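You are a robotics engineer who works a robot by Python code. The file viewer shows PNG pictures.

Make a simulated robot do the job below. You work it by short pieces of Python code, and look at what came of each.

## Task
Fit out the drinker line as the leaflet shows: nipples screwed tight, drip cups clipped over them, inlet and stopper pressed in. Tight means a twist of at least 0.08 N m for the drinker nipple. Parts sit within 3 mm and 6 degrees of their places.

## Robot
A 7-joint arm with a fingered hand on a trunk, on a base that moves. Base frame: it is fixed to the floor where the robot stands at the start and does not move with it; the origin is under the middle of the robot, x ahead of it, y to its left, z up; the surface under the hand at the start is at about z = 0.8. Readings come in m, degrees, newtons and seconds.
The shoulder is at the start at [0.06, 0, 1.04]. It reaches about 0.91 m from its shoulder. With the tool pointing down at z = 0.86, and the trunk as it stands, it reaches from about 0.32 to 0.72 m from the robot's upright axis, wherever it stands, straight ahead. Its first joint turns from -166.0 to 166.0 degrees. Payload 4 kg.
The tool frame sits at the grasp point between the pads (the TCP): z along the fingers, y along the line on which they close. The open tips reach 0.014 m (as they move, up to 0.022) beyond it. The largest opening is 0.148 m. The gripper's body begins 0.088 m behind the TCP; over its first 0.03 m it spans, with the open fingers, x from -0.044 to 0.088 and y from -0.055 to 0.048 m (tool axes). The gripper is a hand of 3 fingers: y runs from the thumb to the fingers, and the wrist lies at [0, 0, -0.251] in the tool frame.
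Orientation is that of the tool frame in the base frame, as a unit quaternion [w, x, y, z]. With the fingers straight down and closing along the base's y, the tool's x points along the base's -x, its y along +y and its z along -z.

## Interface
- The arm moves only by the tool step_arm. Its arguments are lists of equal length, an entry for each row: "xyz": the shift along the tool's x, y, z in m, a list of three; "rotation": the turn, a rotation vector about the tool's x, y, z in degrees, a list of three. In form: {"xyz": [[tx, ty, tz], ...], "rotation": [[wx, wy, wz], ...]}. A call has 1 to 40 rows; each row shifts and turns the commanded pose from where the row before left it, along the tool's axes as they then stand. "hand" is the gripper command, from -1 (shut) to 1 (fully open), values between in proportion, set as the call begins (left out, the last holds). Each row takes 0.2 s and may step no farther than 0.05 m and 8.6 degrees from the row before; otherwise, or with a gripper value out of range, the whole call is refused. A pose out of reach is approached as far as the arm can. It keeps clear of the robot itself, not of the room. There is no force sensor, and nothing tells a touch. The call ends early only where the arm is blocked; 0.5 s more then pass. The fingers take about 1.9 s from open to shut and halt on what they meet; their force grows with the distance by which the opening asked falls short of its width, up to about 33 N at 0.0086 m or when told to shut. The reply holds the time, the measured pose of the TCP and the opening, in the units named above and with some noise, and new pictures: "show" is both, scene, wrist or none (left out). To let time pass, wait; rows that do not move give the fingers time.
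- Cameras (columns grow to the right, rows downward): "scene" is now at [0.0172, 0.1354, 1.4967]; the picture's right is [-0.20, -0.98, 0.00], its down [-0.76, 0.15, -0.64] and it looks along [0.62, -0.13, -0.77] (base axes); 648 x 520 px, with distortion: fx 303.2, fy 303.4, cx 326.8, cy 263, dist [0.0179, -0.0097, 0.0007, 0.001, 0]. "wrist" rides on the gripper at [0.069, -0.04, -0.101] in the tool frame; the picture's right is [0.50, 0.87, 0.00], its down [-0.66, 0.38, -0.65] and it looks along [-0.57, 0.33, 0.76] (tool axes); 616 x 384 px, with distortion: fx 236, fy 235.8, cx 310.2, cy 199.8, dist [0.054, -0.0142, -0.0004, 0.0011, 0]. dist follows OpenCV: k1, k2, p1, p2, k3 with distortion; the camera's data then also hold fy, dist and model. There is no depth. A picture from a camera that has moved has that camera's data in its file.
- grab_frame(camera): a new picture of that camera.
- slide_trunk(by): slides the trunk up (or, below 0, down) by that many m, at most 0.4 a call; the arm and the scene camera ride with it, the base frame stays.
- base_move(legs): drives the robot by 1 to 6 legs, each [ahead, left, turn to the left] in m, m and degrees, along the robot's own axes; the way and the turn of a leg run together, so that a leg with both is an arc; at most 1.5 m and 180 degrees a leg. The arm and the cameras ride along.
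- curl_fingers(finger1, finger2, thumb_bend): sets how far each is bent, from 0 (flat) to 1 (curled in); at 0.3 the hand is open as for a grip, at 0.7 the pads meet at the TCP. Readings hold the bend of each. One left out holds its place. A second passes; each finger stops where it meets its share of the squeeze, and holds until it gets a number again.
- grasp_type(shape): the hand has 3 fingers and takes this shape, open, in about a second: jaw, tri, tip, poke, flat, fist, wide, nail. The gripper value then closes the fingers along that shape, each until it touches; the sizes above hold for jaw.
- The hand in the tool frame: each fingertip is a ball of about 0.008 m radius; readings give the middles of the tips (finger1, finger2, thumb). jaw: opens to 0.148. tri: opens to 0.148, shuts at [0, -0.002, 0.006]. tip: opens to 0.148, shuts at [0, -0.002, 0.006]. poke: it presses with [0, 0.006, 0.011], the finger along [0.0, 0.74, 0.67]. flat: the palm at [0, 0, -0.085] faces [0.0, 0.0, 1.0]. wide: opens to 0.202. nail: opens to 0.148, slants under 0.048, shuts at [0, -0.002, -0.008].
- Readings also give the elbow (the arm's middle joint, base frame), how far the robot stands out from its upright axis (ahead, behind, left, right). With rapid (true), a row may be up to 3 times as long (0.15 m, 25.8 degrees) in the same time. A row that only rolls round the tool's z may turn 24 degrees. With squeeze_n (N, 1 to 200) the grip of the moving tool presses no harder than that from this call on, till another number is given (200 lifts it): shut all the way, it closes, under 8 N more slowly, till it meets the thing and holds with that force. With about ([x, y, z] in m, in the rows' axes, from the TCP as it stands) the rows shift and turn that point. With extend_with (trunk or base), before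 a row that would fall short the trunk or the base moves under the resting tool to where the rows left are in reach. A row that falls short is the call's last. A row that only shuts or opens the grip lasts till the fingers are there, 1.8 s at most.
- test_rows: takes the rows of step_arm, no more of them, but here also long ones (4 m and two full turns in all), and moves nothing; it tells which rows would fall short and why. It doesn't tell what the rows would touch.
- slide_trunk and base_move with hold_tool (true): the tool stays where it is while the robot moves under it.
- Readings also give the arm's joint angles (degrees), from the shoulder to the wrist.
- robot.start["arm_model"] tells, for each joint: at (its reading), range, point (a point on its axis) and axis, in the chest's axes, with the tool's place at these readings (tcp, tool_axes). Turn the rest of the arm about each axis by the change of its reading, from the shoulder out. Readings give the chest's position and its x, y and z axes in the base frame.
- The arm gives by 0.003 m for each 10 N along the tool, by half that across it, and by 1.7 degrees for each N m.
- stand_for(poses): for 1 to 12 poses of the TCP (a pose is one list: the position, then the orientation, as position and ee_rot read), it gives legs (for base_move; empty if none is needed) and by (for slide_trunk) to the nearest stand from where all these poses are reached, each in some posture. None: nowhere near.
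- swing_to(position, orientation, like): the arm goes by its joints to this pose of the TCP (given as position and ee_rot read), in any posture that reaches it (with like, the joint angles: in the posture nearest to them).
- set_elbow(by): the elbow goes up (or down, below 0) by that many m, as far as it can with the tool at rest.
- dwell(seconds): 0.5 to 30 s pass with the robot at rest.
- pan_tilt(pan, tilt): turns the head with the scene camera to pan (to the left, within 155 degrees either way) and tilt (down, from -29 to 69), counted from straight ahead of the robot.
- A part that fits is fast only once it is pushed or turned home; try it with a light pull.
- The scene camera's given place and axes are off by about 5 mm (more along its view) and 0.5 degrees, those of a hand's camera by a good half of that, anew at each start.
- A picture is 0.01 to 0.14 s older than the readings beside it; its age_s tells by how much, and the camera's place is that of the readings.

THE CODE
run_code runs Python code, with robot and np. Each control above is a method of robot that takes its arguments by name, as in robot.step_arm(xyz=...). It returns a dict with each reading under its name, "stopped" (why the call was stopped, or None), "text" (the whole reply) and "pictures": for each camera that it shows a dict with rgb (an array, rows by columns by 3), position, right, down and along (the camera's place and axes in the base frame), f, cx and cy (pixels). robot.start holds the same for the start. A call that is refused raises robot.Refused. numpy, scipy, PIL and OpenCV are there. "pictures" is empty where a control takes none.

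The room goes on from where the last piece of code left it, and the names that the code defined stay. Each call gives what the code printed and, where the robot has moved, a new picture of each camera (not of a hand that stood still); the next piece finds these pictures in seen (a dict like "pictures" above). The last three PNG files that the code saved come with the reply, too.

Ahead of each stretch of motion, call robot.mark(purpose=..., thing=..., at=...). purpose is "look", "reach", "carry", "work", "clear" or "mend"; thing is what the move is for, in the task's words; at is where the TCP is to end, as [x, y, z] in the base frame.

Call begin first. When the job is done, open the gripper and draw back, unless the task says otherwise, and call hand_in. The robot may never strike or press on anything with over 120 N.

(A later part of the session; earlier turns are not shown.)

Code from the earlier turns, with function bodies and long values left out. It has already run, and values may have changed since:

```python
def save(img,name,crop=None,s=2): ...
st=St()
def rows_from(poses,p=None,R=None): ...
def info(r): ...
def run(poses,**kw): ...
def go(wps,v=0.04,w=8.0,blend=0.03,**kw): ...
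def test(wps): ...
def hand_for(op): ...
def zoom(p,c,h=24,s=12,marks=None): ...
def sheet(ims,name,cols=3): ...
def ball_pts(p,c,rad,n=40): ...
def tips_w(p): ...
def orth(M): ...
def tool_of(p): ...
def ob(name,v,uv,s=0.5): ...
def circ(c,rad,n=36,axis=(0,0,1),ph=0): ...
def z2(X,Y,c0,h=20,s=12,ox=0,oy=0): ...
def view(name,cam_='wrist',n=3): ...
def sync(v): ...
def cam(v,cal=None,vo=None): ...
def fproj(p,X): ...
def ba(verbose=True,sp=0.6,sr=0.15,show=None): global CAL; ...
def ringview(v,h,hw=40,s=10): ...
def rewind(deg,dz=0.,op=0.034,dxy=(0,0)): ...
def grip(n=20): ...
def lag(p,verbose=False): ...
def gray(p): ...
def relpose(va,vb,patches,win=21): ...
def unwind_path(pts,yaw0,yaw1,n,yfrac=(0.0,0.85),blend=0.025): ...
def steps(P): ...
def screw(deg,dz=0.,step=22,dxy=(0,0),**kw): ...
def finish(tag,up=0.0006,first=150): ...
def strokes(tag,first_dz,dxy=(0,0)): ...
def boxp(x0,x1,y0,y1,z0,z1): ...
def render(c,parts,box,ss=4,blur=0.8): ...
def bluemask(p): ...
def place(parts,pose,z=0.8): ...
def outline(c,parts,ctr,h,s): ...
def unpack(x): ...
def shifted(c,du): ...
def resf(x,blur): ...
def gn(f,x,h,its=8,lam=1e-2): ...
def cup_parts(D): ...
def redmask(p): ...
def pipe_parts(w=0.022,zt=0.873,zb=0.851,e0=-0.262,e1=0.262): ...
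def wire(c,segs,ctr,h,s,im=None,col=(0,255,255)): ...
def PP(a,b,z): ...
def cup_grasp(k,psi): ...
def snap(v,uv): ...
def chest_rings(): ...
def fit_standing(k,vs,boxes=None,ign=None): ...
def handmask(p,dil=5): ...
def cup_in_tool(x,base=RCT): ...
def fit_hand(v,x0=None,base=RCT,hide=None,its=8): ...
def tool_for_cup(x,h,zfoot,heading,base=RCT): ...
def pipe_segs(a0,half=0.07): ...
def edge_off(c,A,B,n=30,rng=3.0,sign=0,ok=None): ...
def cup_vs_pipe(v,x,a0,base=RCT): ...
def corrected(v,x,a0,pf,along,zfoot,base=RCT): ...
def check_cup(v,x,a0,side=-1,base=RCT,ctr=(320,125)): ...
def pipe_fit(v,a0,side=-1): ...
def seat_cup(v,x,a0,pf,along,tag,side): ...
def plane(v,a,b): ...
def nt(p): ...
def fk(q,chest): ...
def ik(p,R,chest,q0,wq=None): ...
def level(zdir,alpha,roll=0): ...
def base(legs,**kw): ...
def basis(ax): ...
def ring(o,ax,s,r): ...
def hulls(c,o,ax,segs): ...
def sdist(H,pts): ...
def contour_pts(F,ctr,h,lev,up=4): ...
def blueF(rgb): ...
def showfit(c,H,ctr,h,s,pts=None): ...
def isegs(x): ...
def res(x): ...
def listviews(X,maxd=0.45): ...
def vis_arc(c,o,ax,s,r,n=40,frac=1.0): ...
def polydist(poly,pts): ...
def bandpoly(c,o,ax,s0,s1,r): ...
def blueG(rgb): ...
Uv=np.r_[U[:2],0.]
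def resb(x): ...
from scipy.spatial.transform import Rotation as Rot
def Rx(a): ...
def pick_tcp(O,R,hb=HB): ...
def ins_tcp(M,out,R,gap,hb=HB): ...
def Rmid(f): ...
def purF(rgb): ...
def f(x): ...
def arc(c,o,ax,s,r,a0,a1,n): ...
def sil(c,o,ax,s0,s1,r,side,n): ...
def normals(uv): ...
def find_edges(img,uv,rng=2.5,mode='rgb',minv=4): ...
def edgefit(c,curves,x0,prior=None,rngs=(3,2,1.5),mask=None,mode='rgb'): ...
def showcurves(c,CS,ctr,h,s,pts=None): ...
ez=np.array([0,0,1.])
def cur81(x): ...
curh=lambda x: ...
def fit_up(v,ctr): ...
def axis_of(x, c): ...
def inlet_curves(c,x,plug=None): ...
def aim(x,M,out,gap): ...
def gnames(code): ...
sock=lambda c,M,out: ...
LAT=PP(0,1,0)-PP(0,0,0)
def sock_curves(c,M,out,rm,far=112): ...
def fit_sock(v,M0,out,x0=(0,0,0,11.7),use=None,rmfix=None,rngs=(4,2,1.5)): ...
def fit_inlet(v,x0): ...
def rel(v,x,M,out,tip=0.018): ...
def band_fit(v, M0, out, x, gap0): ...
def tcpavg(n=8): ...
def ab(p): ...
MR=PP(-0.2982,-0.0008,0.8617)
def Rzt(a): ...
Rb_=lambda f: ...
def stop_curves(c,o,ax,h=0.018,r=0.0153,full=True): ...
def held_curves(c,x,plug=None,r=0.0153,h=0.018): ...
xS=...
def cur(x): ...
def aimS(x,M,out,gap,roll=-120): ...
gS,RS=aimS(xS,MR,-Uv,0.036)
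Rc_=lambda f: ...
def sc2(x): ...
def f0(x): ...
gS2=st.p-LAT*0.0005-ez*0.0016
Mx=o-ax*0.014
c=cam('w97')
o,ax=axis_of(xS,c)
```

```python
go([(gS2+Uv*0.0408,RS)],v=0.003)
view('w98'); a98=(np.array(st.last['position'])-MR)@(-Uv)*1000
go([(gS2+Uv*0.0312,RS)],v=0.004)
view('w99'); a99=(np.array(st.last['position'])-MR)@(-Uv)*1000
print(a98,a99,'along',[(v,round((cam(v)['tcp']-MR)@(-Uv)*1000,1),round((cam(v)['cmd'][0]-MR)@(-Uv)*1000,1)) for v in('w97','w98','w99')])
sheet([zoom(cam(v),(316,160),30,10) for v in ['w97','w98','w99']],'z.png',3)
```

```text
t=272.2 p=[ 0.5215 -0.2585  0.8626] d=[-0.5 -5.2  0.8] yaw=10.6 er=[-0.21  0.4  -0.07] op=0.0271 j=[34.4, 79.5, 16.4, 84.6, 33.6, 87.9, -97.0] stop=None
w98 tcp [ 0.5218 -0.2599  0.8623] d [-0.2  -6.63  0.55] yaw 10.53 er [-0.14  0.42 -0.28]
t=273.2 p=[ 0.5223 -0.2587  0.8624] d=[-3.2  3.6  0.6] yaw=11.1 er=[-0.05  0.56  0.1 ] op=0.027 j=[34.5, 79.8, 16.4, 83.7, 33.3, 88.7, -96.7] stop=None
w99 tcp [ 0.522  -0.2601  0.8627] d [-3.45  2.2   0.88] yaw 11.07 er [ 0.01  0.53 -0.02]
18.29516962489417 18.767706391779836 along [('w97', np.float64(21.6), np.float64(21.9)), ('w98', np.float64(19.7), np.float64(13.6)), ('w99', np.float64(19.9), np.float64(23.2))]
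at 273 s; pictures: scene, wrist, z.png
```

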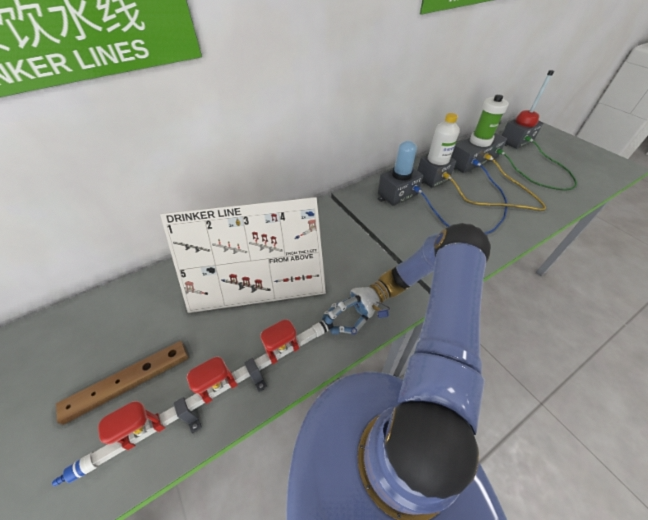

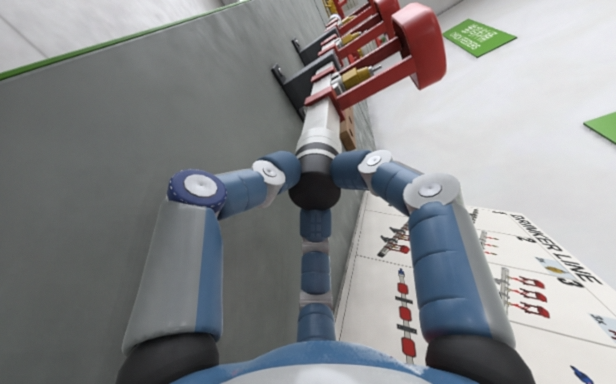

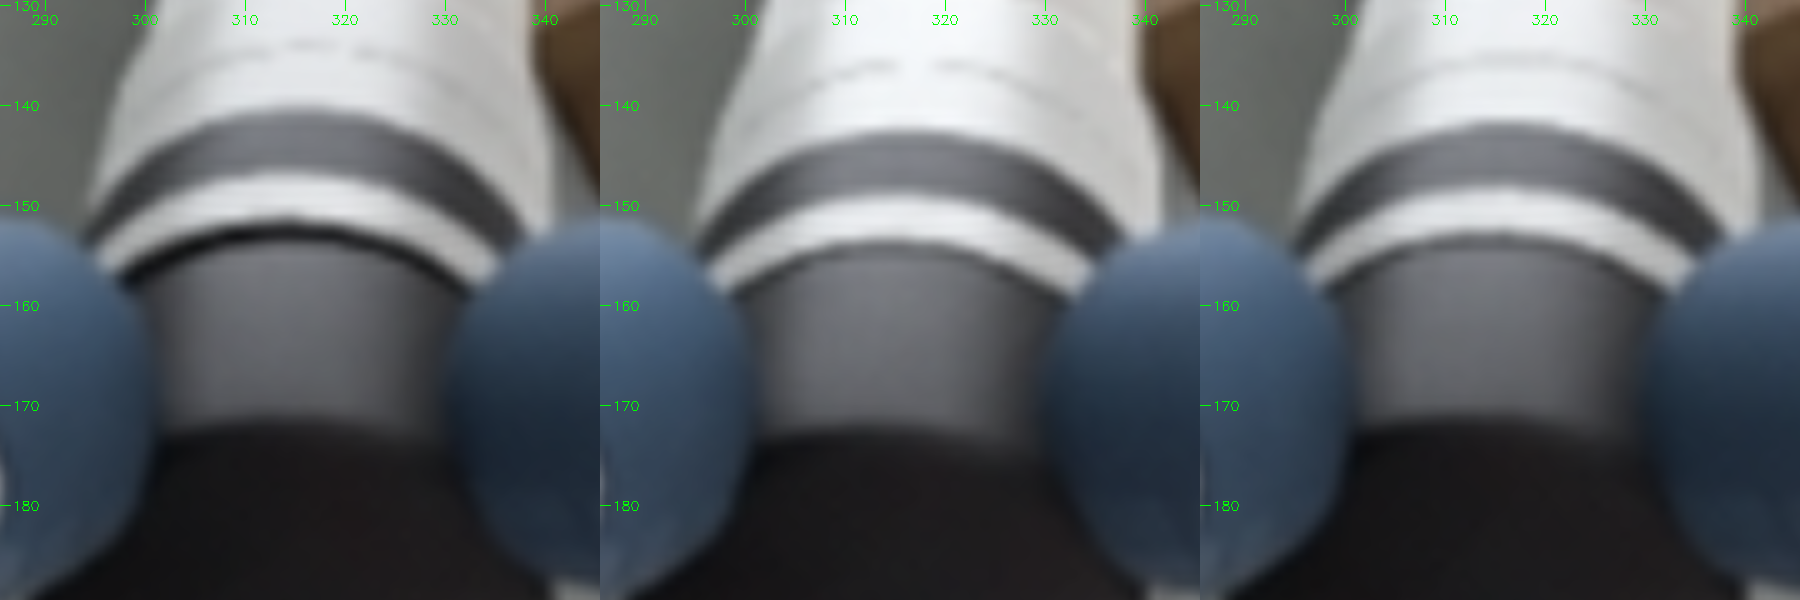

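```python
pn_=gS2+Uv*0.0335
pend=PP(-0.42,0.02,1.0)
robot.mark(purpose='clear',thing='stopper',at=pend.round(4).tolist())
run([(pn_,RS)]*3,hand=hand_for(0.05))
Rend=Rot.from_rotvec(np.cross(Uv,-ez)*np.radians(20)).as_matrix()@RS
go([(pn_-Uv*0.045+ez*0.003,RS),(PP(-0.39,0.008,0.91),RS),(pend,Rend)],v=0.025,hand=hand_for(0.075))
view('w100'); view('s100','scene')
cs=cam('s100')
save(zoom(cs,(195,400),150,5),'z.png',None,1)
```

```text
t=274.3 p=[ 0.5222 -0.2579  0.8626] d=[-2.5  2.2  0.8] yaw=10.7 er=[-0.27  0.51  0.04] op=0.0486 j=[34.4, 79.7, 16.4, 84.0, 33.4, 88.3, -96.7] stop=None
t=276.6 p=[ 0.5404 -0.3595  1.0006] d=[-1.4  2.   0.6] yaw=-16.5 er=[-0.24  0.19 -0.02] op=0.0741 j=[38.3, 51.0, 12.2, 90.5, 28.3, 92.2, -90.3] stop=None
w100 tcp [ 0.5401 -0.36    1.0013] d [-1.72  1.54  1.27] yaw -16.47 er [-0.19  0.26 -0.02]
at 277 s; pictures: scene, wrist, z.png
```

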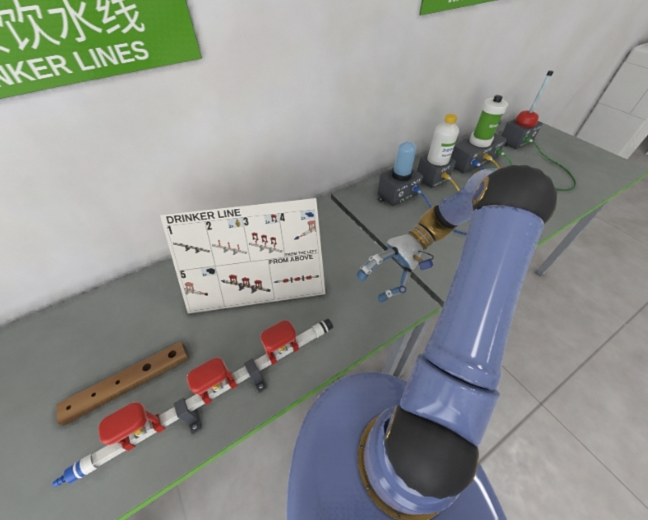

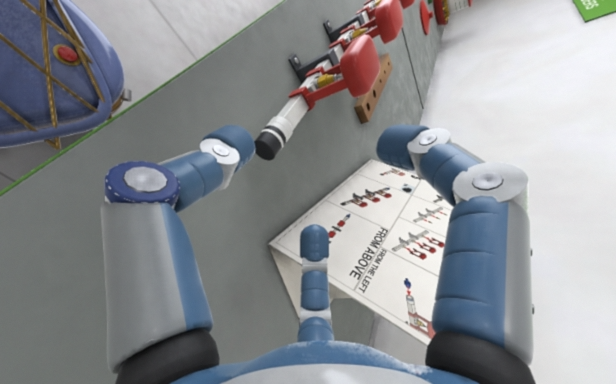

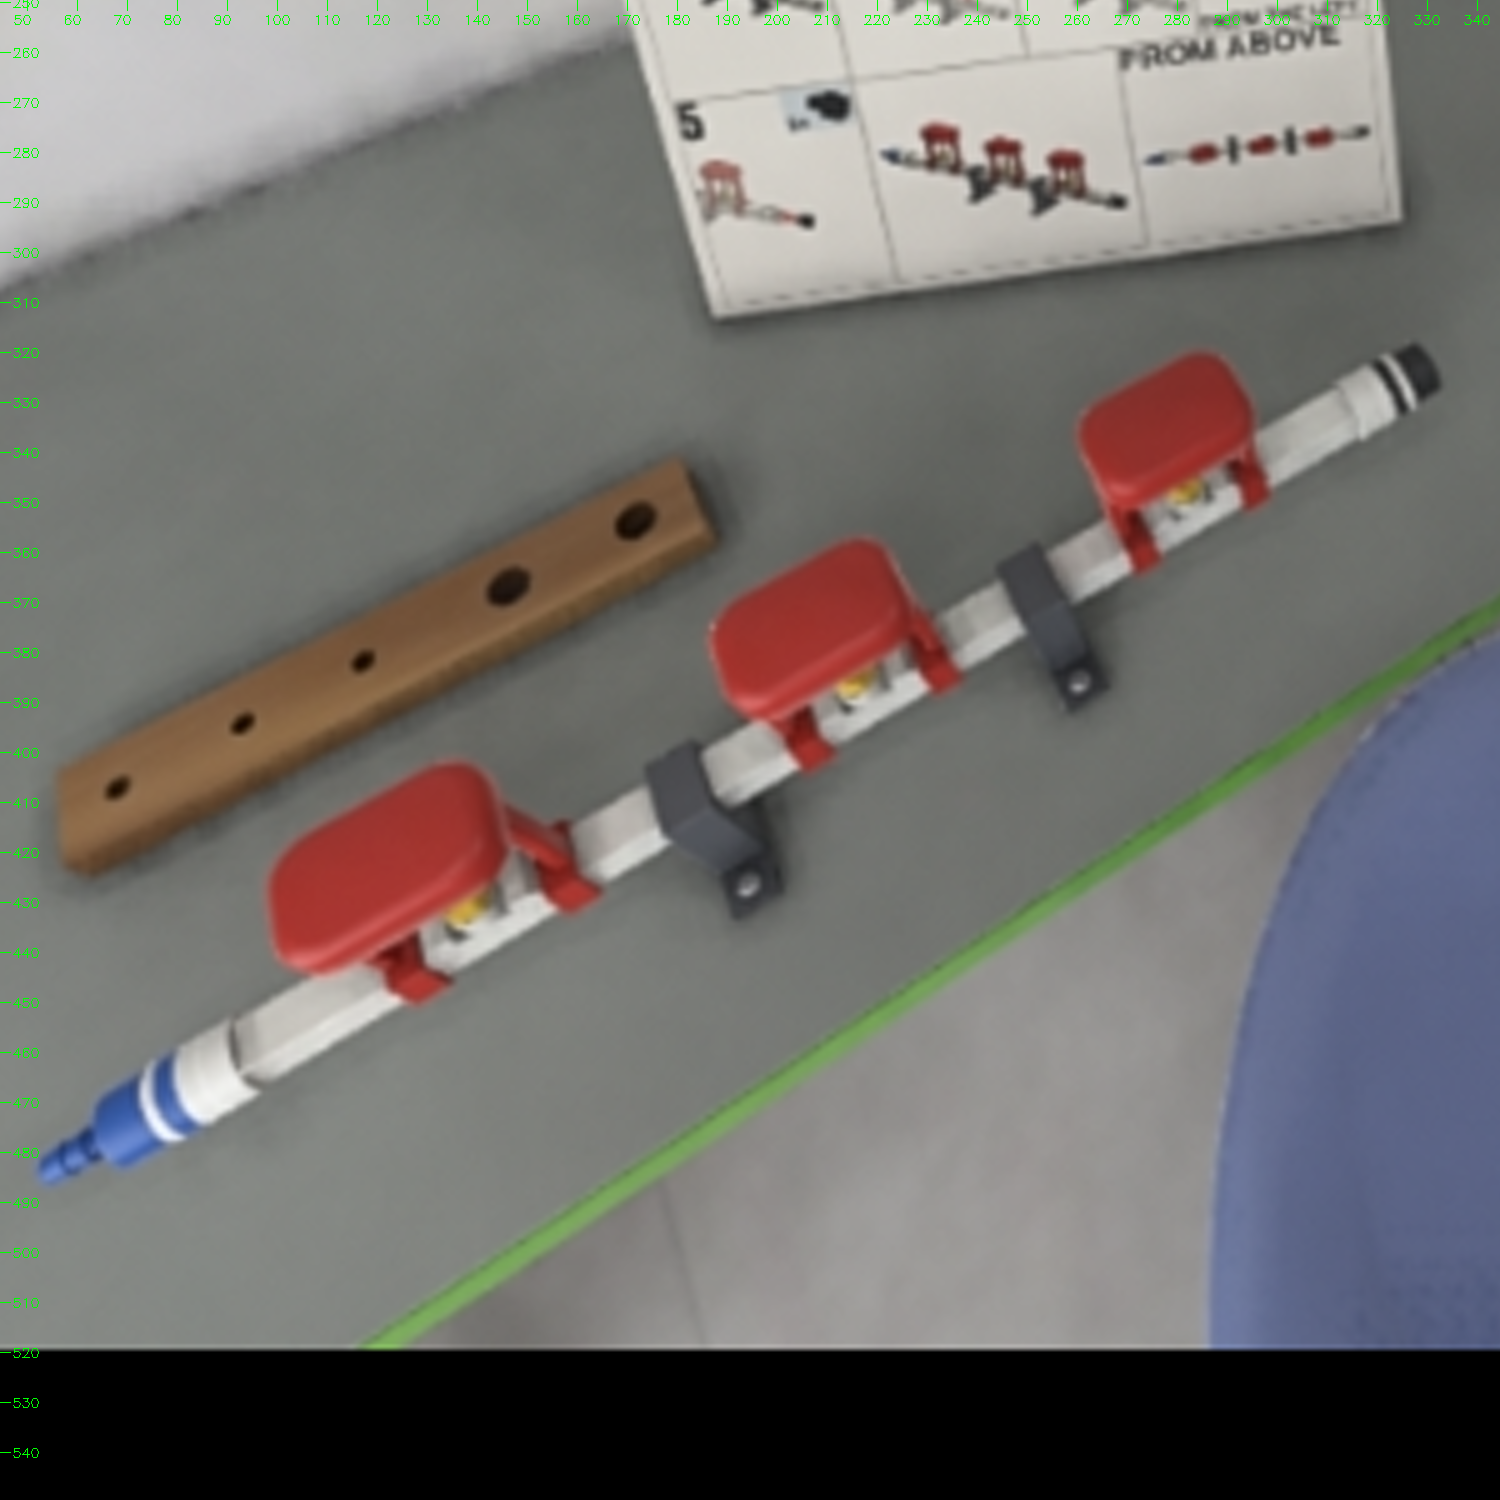

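```python
sheet([zoom(cam('w100'),(280,130),40,10),zoom(cam('w100'),(340,65),50,8),zoom(cam('w99'),(360,65),80,5),zoom(cam('w88'),(270,70),80,5)],'z.png',2)
```

```text
at 277 s; pictures: z.png
```

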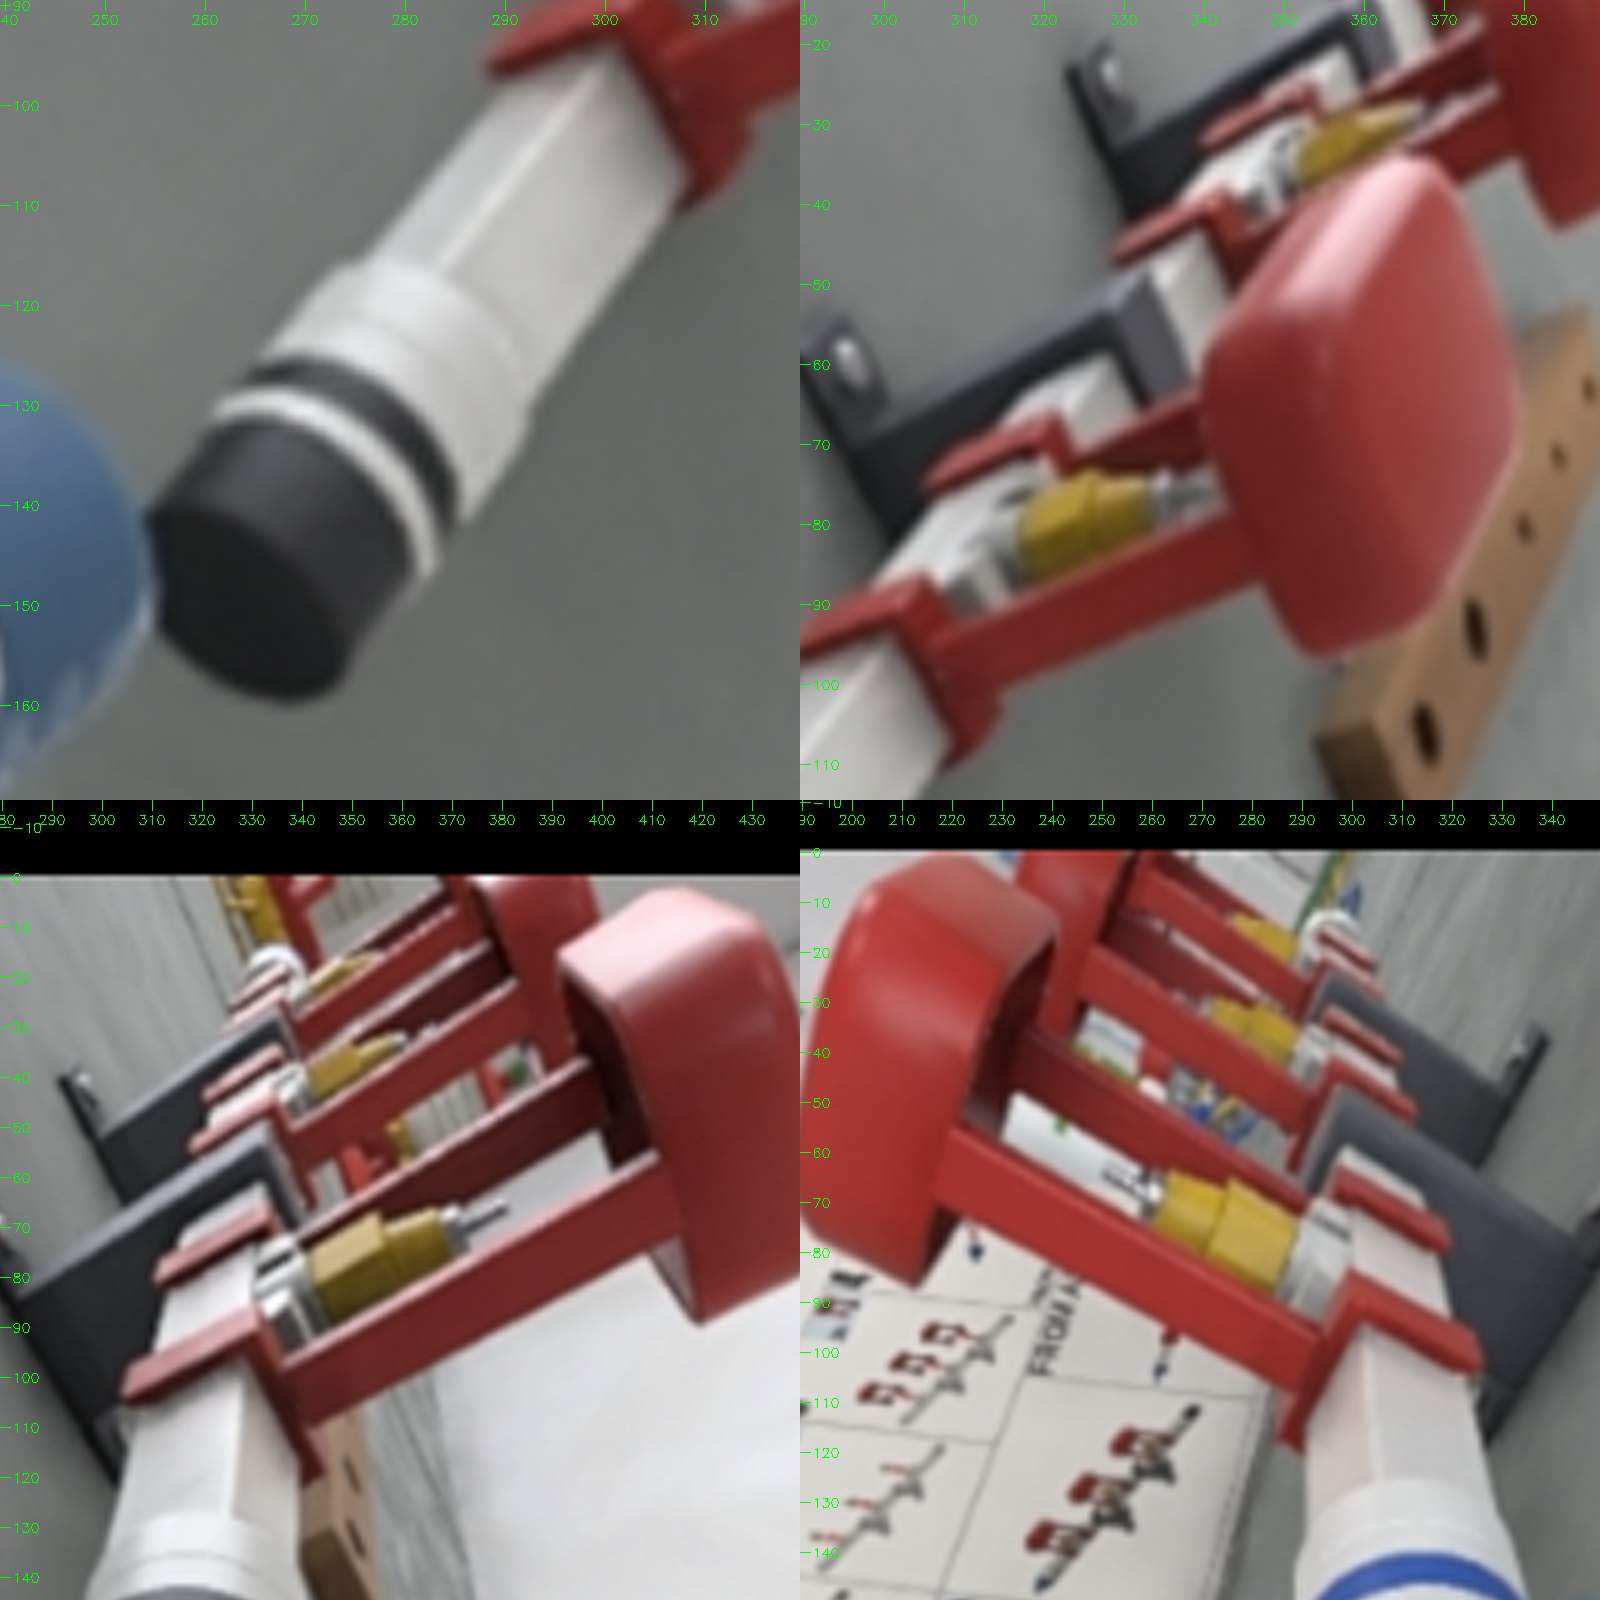

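Request:
hand_in()

```text
Handed in.
```

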